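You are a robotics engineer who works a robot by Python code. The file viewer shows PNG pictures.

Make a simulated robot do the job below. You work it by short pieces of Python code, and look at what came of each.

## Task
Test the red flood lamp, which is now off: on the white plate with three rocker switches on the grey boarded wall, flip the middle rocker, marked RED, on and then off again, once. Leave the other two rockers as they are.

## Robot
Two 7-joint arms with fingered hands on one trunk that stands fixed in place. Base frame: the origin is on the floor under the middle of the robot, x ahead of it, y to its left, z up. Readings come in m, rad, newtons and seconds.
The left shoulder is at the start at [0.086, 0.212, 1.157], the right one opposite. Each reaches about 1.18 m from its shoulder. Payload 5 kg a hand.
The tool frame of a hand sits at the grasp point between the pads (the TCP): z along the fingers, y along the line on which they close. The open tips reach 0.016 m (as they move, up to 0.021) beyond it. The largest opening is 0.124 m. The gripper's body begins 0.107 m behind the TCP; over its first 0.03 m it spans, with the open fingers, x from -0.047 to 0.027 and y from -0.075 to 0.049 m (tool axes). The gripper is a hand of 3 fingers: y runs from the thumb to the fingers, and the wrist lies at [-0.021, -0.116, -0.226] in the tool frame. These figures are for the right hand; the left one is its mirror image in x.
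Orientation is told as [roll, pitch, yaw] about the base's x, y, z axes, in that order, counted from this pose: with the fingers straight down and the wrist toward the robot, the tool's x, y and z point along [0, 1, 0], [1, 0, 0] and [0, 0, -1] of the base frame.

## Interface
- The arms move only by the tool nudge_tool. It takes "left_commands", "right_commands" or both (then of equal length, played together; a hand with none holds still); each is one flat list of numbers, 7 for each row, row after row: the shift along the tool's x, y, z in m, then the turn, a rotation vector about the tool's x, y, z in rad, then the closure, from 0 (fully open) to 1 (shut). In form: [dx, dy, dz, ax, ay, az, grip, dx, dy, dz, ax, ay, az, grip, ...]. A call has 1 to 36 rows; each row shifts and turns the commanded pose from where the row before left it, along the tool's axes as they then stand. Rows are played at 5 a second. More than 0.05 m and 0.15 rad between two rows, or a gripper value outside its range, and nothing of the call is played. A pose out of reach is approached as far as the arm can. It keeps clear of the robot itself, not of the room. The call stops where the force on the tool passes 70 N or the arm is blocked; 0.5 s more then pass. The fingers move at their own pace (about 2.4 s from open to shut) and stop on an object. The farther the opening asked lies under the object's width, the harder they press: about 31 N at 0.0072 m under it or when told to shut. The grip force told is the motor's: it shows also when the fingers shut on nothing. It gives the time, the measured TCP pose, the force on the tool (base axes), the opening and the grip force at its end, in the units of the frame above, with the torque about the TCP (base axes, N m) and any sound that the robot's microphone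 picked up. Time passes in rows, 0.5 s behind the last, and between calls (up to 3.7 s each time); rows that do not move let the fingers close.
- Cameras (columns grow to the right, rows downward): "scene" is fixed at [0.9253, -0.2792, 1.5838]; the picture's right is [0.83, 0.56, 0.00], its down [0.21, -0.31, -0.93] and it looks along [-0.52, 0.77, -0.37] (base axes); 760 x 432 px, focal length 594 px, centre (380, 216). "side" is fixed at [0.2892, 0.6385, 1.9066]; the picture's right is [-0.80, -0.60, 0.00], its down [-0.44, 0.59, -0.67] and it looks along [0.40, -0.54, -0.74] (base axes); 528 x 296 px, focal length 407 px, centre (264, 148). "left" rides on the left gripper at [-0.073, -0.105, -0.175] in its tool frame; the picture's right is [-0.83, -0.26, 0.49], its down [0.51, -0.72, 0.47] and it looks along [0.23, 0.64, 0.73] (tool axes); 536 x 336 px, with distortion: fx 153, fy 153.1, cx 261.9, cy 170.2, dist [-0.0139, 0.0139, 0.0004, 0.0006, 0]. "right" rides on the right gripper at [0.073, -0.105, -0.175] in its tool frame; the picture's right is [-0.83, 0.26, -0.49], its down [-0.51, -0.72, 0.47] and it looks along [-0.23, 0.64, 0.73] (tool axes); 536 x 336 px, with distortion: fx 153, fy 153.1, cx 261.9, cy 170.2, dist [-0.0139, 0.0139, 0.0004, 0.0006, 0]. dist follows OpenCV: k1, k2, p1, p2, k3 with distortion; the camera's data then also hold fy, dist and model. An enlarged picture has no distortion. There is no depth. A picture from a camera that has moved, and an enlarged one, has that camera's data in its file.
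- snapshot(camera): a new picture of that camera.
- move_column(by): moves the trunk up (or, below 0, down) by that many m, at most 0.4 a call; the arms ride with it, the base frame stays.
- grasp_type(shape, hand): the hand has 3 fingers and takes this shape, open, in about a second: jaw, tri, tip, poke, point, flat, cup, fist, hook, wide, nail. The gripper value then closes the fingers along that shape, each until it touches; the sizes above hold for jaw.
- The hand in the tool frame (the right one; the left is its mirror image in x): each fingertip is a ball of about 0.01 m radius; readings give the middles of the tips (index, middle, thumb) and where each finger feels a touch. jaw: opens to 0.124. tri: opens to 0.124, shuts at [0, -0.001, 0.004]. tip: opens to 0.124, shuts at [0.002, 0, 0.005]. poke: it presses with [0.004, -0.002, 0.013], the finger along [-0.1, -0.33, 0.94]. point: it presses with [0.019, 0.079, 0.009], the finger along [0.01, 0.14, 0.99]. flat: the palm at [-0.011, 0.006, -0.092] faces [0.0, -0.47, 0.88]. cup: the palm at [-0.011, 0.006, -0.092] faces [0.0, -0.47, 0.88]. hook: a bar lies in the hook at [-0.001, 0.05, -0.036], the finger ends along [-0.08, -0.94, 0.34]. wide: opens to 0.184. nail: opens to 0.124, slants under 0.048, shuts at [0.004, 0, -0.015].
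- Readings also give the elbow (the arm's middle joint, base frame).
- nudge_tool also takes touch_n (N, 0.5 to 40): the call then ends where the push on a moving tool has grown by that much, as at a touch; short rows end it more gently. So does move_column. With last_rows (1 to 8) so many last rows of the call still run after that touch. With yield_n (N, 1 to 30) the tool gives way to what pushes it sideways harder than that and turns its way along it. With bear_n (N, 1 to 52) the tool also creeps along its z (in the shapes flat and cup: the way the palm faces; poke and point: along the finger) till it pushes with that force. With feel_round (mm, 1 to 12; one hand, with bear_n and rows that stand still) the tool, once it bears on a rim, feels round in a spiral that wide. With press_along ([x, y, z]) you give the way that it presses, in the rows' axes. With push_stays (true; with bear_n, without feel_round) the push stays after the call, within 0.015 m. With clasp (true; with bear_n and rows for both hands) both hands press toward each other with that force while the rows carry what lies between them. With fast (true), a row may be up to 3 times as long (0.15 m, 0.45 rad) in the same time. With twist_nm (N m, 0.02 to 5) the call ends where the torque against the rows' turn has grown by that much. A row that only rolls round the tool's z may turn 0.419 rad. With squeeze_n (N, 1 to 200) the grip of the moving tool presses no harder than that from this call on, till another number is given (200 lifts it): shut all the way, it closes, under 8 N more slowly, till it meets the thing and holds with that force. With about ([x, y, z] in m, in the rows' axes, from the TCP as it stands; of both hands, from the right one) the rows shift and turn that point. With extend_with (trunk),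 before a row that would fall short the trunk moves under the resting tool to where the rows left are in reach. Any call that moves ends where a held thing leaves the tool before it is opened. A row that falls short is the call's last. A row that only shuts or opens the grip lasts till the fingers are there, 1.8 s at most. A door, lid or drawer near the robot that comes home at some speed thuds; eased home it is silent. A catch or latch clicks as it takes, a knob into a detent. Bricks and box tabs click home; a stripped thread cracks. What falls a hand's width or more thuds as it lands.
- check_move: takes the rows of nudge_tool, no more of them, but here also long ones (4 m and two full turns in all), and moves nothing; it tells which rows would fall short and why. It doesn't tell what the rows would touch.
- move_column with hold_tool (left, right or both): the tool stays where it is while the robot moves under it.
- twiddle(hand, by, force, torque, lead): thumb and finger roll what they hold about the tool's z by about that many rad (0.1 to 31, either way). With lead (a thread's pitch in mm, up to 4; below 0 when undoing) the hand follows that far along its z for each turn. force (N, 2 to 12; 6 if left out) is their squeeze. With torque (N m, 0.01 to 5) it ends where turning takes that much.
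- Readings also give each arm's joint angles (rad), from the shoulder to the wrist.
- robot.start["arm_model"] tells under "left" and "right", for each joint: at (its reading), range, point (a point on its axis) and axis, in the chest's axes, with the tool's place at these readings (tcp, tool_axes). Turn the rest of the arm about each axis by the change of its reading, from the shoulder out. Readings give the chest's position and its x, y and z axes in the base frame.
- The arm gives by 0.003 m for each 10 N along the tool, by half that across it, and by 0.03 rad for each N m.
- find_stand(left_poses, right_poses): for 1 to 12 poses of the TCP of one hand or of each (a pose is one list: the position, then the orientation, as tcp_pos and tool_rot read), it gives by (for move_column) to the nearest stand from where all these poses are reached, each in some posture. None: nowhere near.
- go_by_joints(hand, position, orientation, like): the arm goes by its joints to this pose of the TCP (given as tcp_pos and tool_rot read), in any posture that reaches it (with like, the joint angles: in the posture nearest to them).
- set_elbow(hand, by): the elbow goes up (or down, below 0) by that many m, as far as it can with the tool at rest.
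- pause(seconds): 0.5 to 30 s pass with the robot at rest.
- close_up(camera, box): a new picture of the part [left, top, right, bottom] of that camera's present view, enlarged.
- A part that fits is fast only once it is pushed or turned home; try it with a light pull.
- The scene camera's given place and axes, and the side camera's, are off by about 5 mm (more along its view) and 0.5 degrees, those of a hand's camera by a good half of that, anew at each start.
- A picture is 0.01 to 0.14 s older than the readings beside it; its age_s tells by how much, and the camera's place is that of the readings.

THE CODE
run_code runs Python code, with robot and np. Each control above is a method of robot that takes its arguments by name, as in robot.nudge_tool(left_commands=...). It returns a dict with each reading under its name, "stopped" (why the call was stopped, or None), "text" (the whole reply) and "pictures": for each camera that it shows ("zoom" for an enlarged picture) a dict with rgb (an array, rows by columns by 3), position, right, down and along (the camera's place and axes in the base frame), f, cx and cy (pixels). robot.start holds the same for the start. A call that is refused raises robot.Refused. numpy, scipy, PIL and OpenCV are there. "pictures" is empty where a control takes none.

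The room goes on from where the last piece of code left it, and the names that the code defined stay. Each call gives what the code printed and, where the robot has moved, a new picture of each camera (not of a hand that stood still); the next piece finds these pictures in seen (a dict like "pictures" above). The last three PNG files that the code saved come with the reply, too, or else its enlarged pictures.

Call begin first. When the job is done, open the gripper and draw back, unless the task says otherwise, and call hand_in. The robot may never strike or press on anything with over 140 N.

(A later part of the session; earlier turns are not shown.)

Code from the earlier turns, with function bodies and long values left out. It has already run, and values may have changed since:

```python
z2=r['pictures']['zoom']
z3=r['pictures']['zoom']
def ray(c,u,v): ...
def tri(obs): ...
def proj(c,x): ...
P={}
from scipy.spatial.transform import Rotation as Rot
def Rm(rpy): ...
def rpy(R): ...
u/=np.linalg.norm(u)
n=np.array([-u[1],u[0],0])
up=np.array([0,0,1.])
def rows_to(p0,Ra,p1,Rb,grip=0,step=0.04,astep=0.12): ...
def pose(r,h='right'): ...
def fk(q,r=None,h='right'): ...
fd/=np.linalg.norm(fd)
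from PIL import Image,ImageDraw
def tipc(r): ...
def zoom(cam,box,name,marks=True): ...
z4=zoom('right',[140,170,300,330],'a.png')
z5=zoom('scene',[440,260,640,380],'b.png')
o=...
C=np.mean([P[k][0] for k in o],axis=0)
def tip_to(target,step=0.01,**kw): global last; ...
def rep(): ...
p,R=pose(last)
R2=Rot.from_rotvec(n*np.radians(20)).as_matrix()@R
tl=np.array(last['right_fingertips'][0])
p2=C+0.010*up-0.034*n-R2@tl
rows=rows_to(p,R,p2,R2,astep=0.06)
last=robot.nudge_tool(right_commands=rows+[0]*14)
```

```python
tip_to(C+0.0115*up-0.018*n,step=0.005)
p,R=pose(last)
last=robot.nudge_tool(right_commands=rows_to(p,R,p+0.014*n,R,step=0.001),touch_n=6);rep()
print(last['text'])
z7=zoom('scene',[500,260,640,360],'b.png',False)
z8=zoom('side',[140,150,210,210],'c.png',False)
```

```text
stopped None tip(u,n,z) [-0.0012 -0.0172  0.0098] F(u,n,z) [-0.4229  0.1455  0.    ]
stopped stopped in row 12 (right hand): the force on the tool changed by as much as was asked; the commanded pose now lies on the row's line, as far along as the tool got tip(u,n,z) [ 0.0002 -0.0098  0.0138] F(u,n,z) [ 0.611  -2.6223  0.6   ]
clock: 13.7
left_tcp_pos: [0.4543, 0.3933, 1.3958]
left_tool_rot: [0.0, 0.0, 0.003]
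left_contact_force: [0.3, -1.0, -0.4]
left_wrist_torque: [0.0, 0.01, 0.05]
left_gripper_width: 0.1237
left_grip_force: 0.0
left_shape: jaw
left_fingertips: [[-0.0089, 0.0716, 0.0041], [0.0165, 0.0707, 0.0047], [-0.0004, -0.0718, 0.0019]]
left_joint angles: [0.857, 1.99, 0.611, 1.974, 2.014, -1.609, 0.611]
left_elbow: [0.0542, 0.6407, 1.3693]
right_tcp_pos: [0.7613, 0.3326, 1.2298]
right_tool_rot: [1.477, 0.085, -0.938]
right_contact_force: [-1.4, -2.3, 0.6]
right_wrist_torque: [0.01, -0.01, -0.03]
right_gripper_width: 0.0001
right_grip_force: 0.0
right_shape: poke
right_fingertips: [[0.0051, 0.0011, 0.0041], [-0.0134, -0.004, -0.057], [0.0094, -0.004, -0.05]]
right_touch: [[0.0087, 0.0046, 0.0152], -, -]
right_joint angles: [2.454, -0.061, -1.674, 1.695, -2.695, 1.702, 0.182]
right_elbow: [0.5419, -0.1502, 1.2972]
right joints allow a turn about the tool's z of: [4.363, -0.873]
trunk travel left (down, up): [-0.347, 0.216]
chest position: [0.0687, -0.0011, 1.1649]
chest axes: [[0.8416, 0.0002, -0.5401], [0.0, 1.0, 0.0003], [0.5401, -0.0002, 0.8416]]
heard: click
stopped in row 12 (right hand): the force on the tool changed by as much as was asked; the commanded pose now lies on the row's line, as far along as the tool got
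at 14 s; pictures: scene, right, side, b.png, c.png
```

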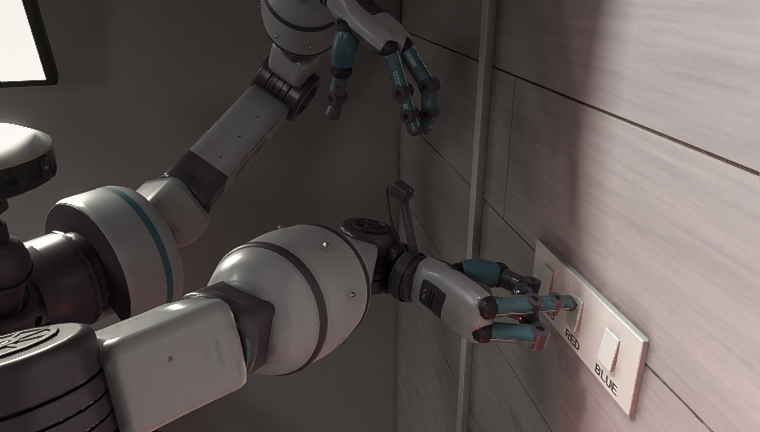

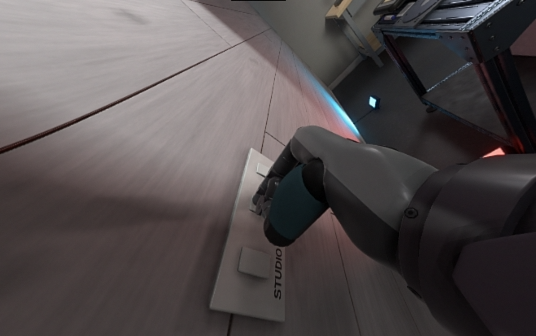

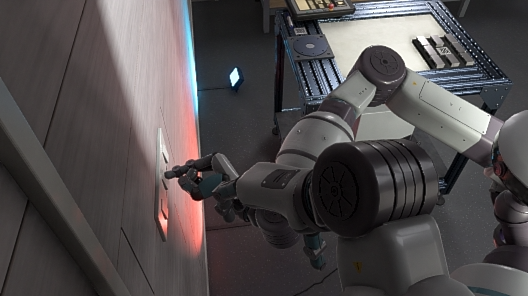

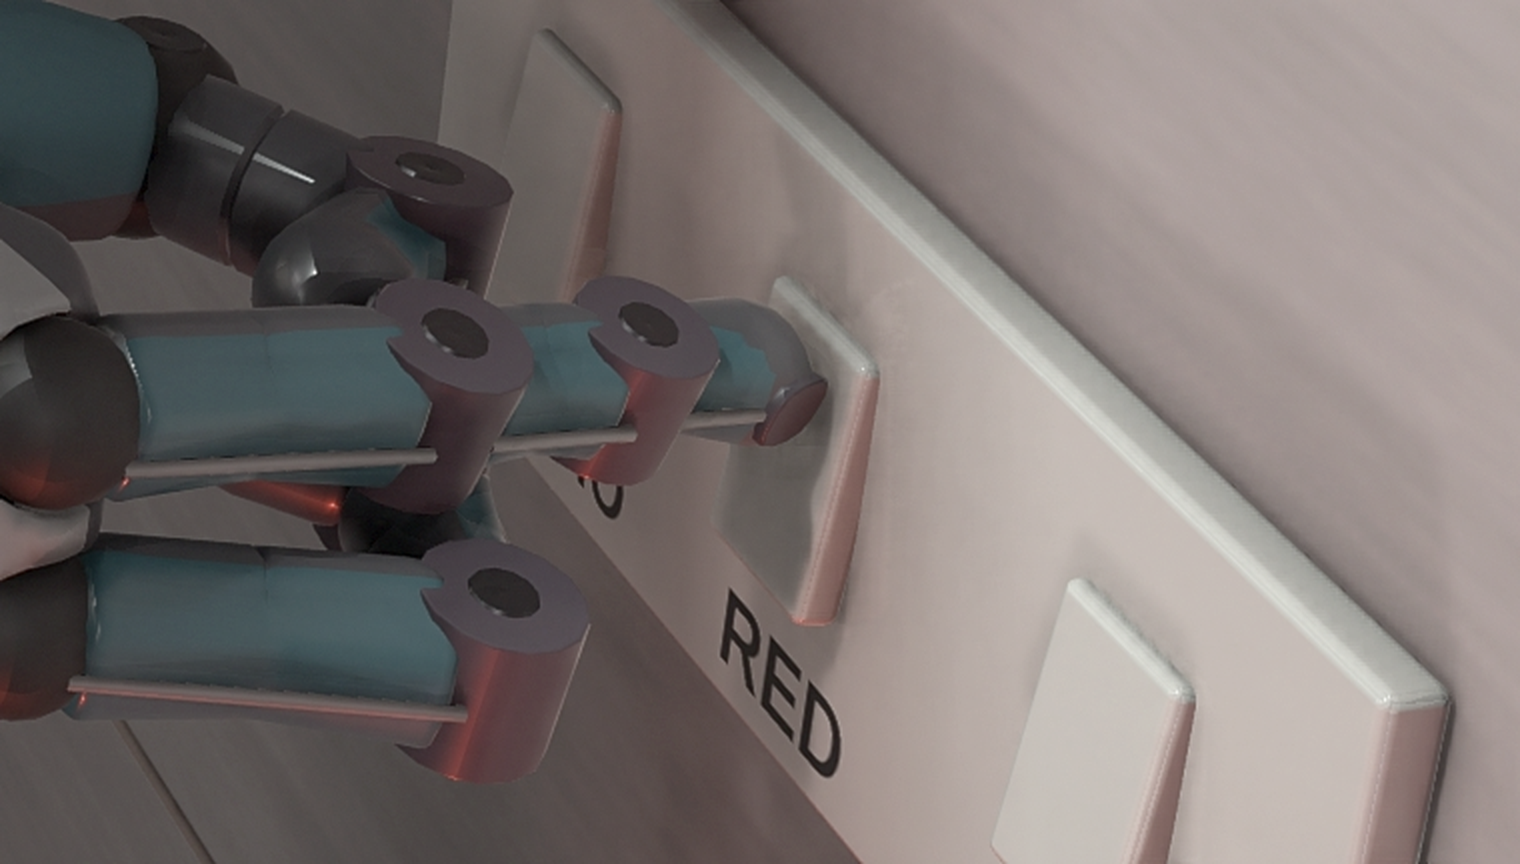

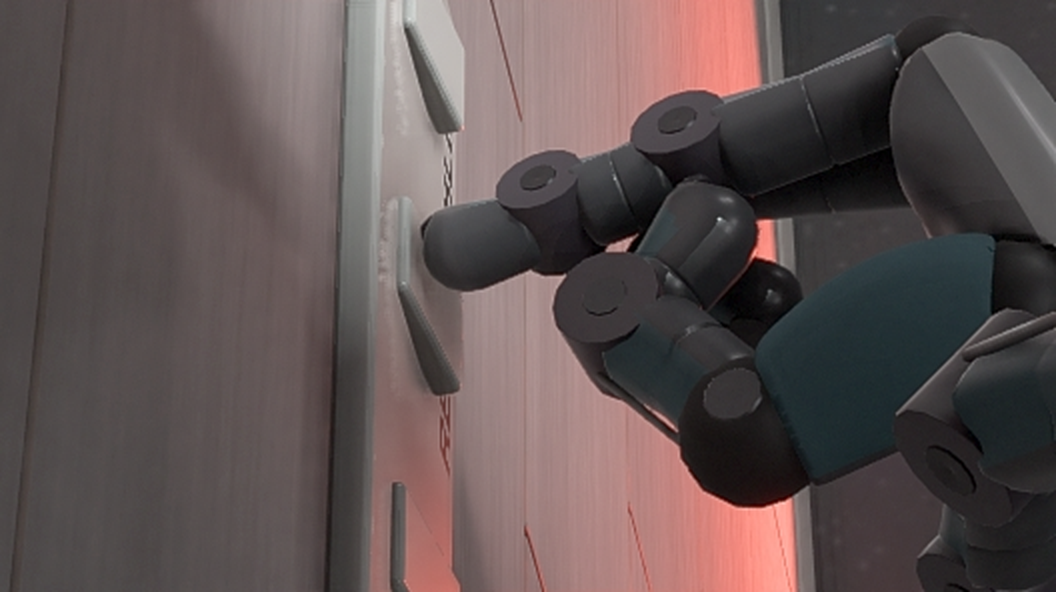

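```python
p,R=pose(last)
last=robot.nudge_tool(right_commands=rows_to(p,R,p-0.02*n,R,step=0.005));rep()
tip_to(C-0.0105*up-0.028*n,step=0.006)
last=robot.pause(seconds=1.0);rep()
z7=zoom('scene',[500,260,640,360],'b.png')
z8=zoom('side',[140,150,210,210],'c.png',False)
```

```text
stopped None tip(u,n,z) [ 0.0014 -0.0296  0.0126] F(u,n,z) [-0.5588  0.7126  0.3   ]
stopped None tip(u,n,z) [-0.002  -0.0267 -0.0108] F(u,n,z) [-0.1469 -0.5643  0.    ]
stopped None tip(u,n,z) [-0.0022 -0.0267 -0.011 ] F(u,n,z) [ 0.2856  0.2801 -0.1   ]
at 17 s; pictures: scene, right, side, b.png, c.png
```

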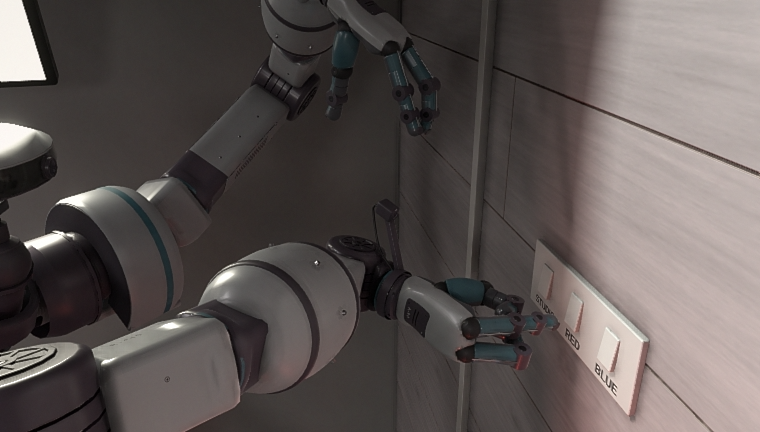

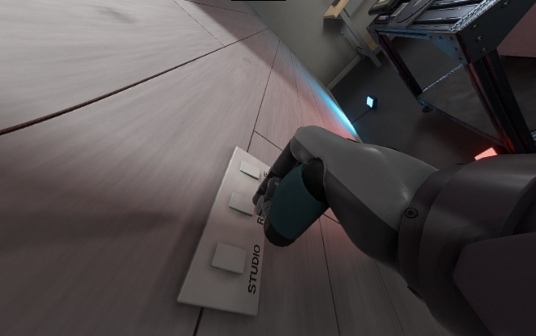

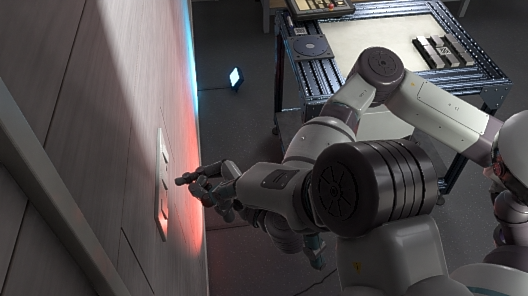

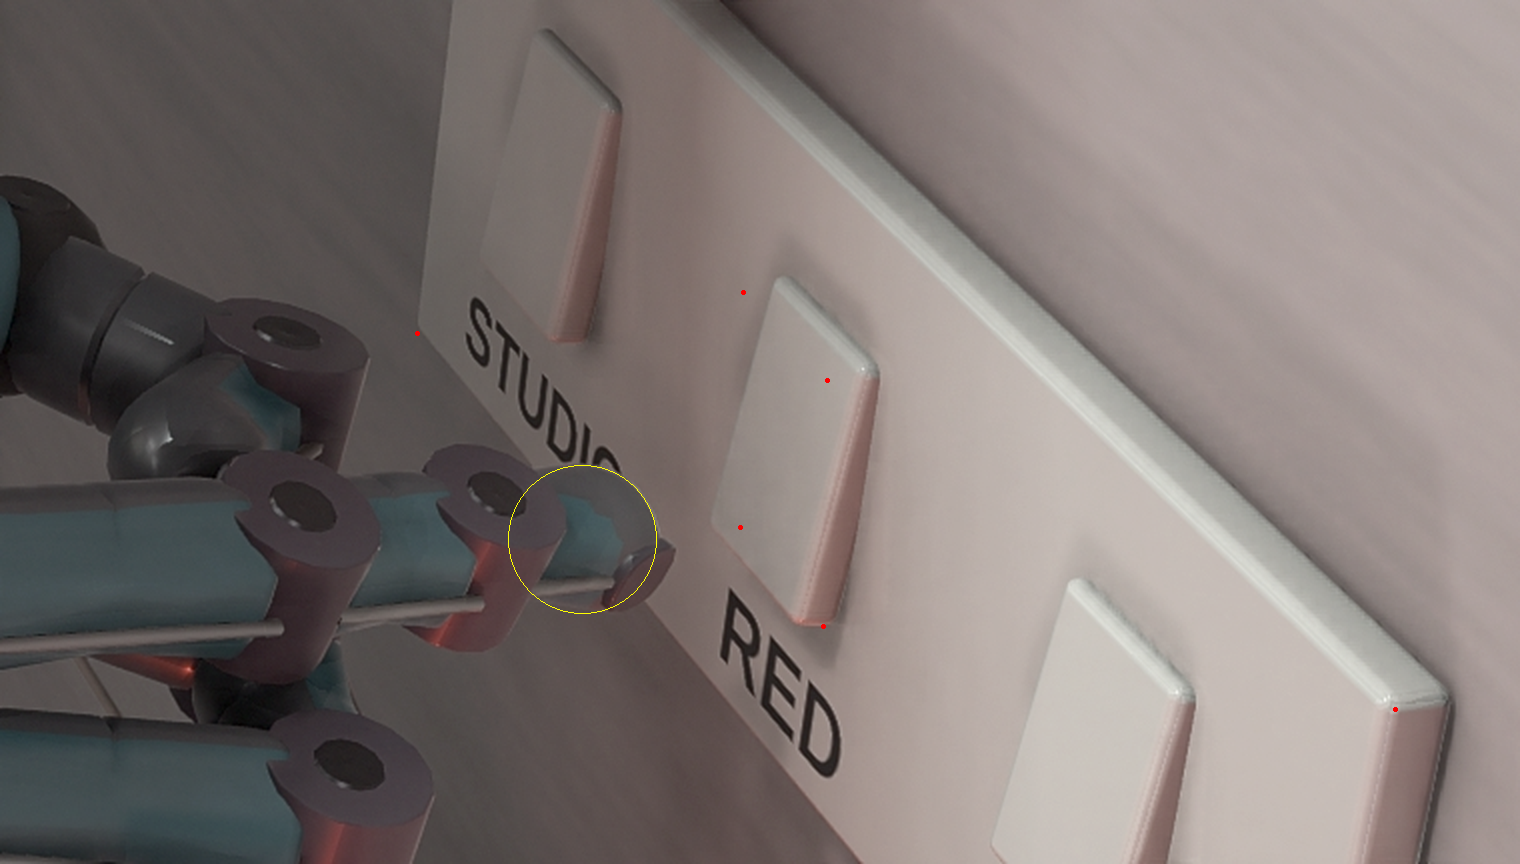

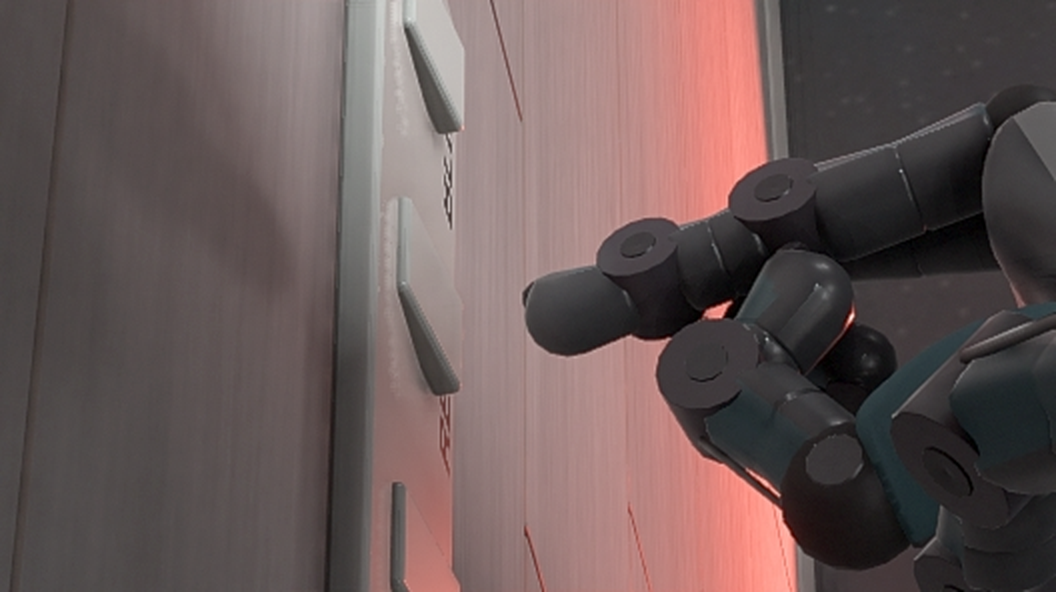

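```python
p,R=pose(last)
last=robot.nudge_tool(right_commands=rows_to(p,R,p+0.022*n+0.0005*u-0.0005*up,R,step=0.001),touch_n=6);rep()
print(last['text'])
z7=zoom('scene',[500,260,640,360],'b.png',False)
z8=zoom('side',[140,150,210,210],'c.png',False)
```

```text
stopped stopped in row 21 (right hand): the force on the tool changed by as much as was asked; the commanded pose now lies on the row's line, as far along as the tool got tip(u,n,z) [-0.0007 -0.0118 -0.0094] F(u,n,z) [-0.3116 -2.967  -0.9   ]
clock: 22.0
left_tcp_pos: [0.4544, 0.3934, 1.3958]
left_tool_rot: [0.0, 0.0, 0.003]
left_contact_force: [-1.5, -0.5, 0.5]
left_wrist_torque: [0.0, -0.02, -0.01]
left_gripper_width: 0.1237
left_grip_force: 0.1
left_shape: jaw
left_fingertips: [[-0.0089, 0.0716, 0.0041], [0.0165, 0.0707, 0.0047], [-0.0004, -0.0718, 0.0019]]
left_joint angles: [0.857, 1.99, 0.611, 1.974, 2.014, -1.609, 0.611]
left_elbow: [0.0542, 0.6407, 1.3693]
right_tcp_pos: [0.7592, 0.3318, 1.2066]
right_tool_rot: [1.474, 0.083, -0.938]
right_contact_force: [-2.3, -1.9, -0.9]
right_wrist_torque: [0.0, 0.01, -0.03]
right_gripper_width: 0.0001
right_grip_force: 0.2
right_shape: poke
right_fingertips: [[0.0051, 0.0011, 0.0041], [-0.0134, -0.004, -0.057], [0.0094, -0.004, -0.05]]
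right_touch: [[0.0077, 0.0045, 0.0149], -, -]
right_joint angles: [2.429, -0.065, -1.696, 1.705, -2.717, 1.709, 0.206]
right_elbow: [0.5434, -0.1475, 1.2849]
right joints allow a turn about the tool's z of: [4.538, -1.047]
trunk travel left (down, up): [-0.347, 0.216]
chest position: [0.0688, -0.0011, 1.1649]
chest axes: [[0.8416, 0.0001, -0.5401], [0.0, 1.0, 0.0003], [0.5401, -0.0002, 0.8416]]
heard: click
stopped in row 21 (right hand): the force on the tool changed by as much as was asked; the commanded pose now lies on the row's line, as far along as the tool got
at 22 s; pictures: scene, right, side, b.png, c.png
```

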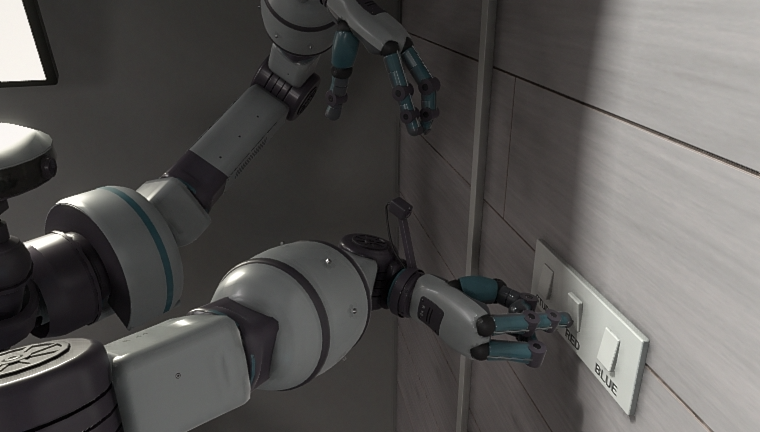

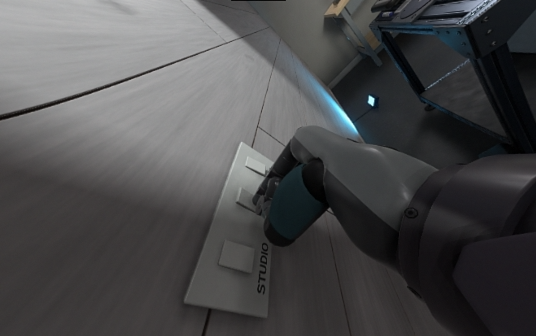

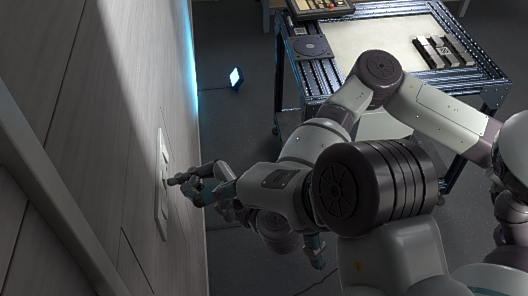

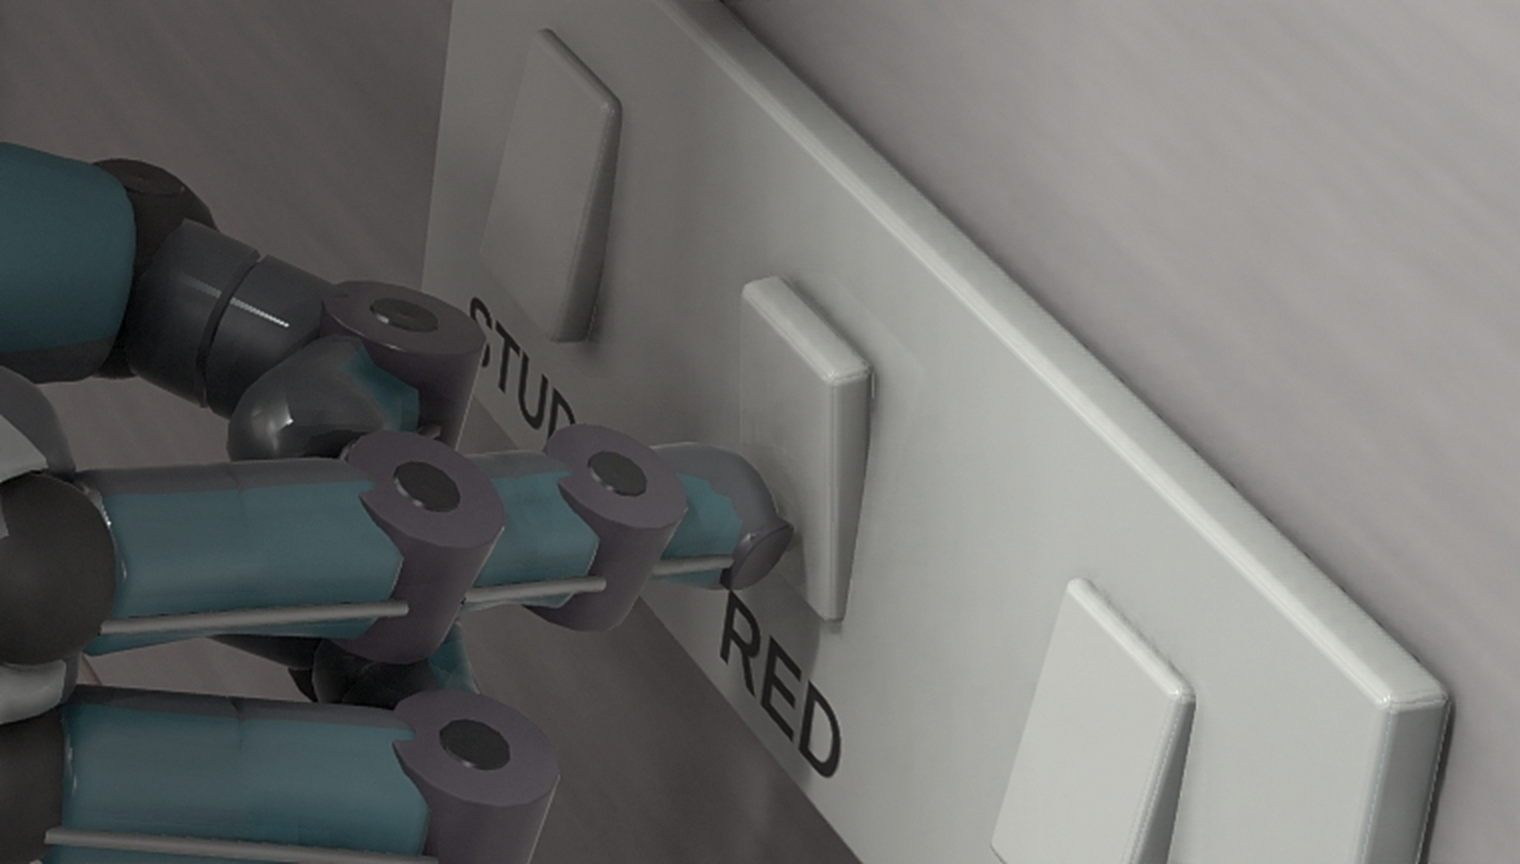

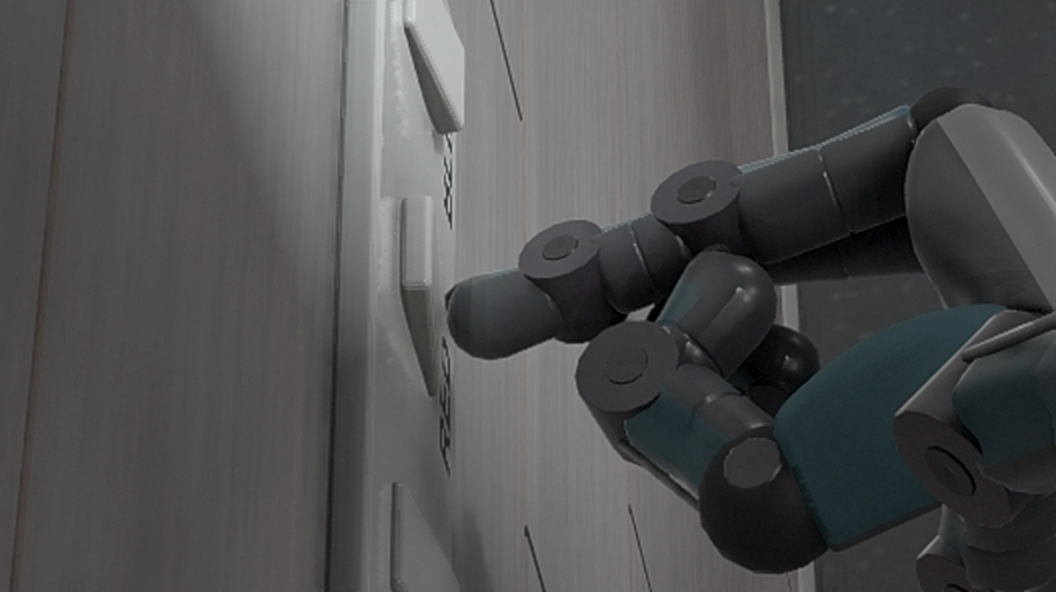

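```python
p,R=pose(last)
last=robot.nudge_tool(right_commands=rows_to(p,R,p-0.03*n,R,step=0.006));rep()
p,R=pose(last)
rows=rows_to(p,R,p-0.15*n+0.03*u+0.02*up,R,step=0.02)
t=robot.check_move(right_commands=rows)['text'];print(t)
if t.startswith('every'):
    last=robot.nudge_tool(right_commands=rows);rep()
    last=robot.grasp_type(shape='jaw',hand='right');print(last['text'])
z=robot.close_up(camera='scene',box=[500,230,690,430])
```

```text
stopped None tip(u,n,z) [ 0.0002 -0.0417 -0.0107] F(u,n,z) [0.4984 0.3487 0.3   ]
every row is in reach
right fingertips at the last pose, as now bent (base frame): [[0.66, 0.184, 1.229], [0.606, 0.152, 1.218], [0.615, 0.155, 1.24]]
stopped None tip(u,n,z) [ 0.0292 -0.1911  0.0079] F(u,n,z) [-0.3556 -0.2087  0.    ]
clock: 26.4
left_tcp_pos: [0.4546, 0.3936, 1.3956]
left_tool_rot: [0.0, 0.0, 0.003]
left_contact_force: [0.7, -0.1, 0.1]
left_wrist_torque: [-0.01, -0.05, 0.03]
left_gripper_width: 0.1237
left_grip_force: 0.1
left_shape: jaw
left_fingertips: [[-0.0089, 0.0716, 0.0041], [0.0165, 0.0707, 0.0047], [-0.0004, -0.0718, 0.0019]]
left_joint angles: [0.859, 1.99, 0.613, 1.972, 2.016, -1.609, 0.611]
left_elbow: [0.0546, 0.641, 1.3661]
right_tcp_pos: [0.6548, 0.1811, 1.2267]
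right_tool_rot: [1.474, 0.082, -0.937]
right_contact_force: [-0.2, -1.1, 0.3]
right_wrist_torque: [-0.01, 0.01, -0.01]
right_gripper_width: 0.114
right_grip_force: 0.1
right_shape: jaw
right_fingertips: [[0.0082, 0.0686, 0.004], [-0.0151, 0.0634, 0.0046], [0.0001, -0.0691, 0.0026]]
right_joint angles: [2.627, 0.19, -1.756, 2.201, -2.55, 1.847, 0.403]
right_elbow: [0.5108, -0.2669, 1.3694]
trunk travel left (down, up): [-0.347, 0.216]
chest position: [0.0706, -0.0008, 1.1643]
chest axes: [[0.8411, 0.0, -0.5409], [0.0, 1.0, 0.0001], [0.5409, -0.0001, 0.8411]]
at 27 s; pictures: scene, right, side, 057_zoom.png
```

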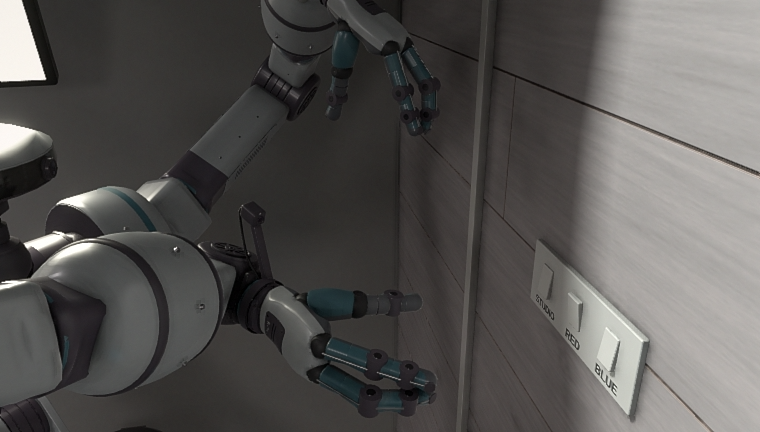

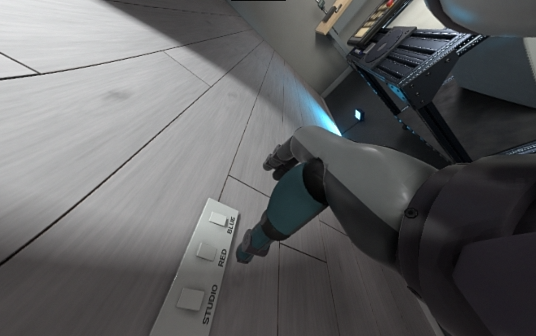

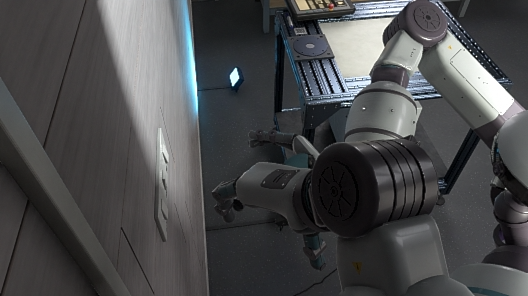

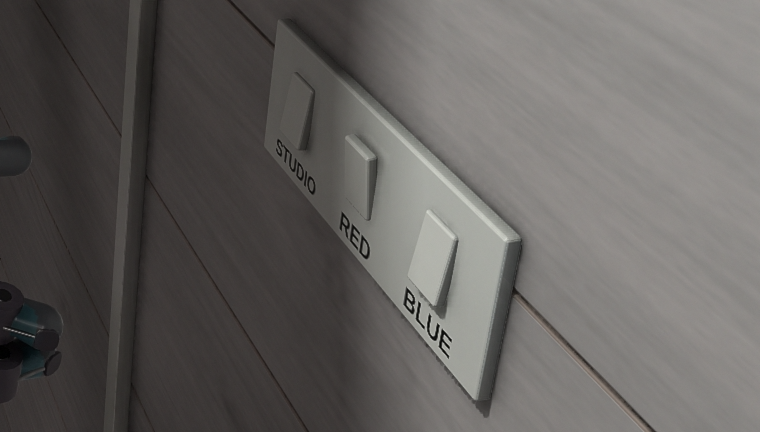

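Request:
hand_in()

```text
Handed in.
```

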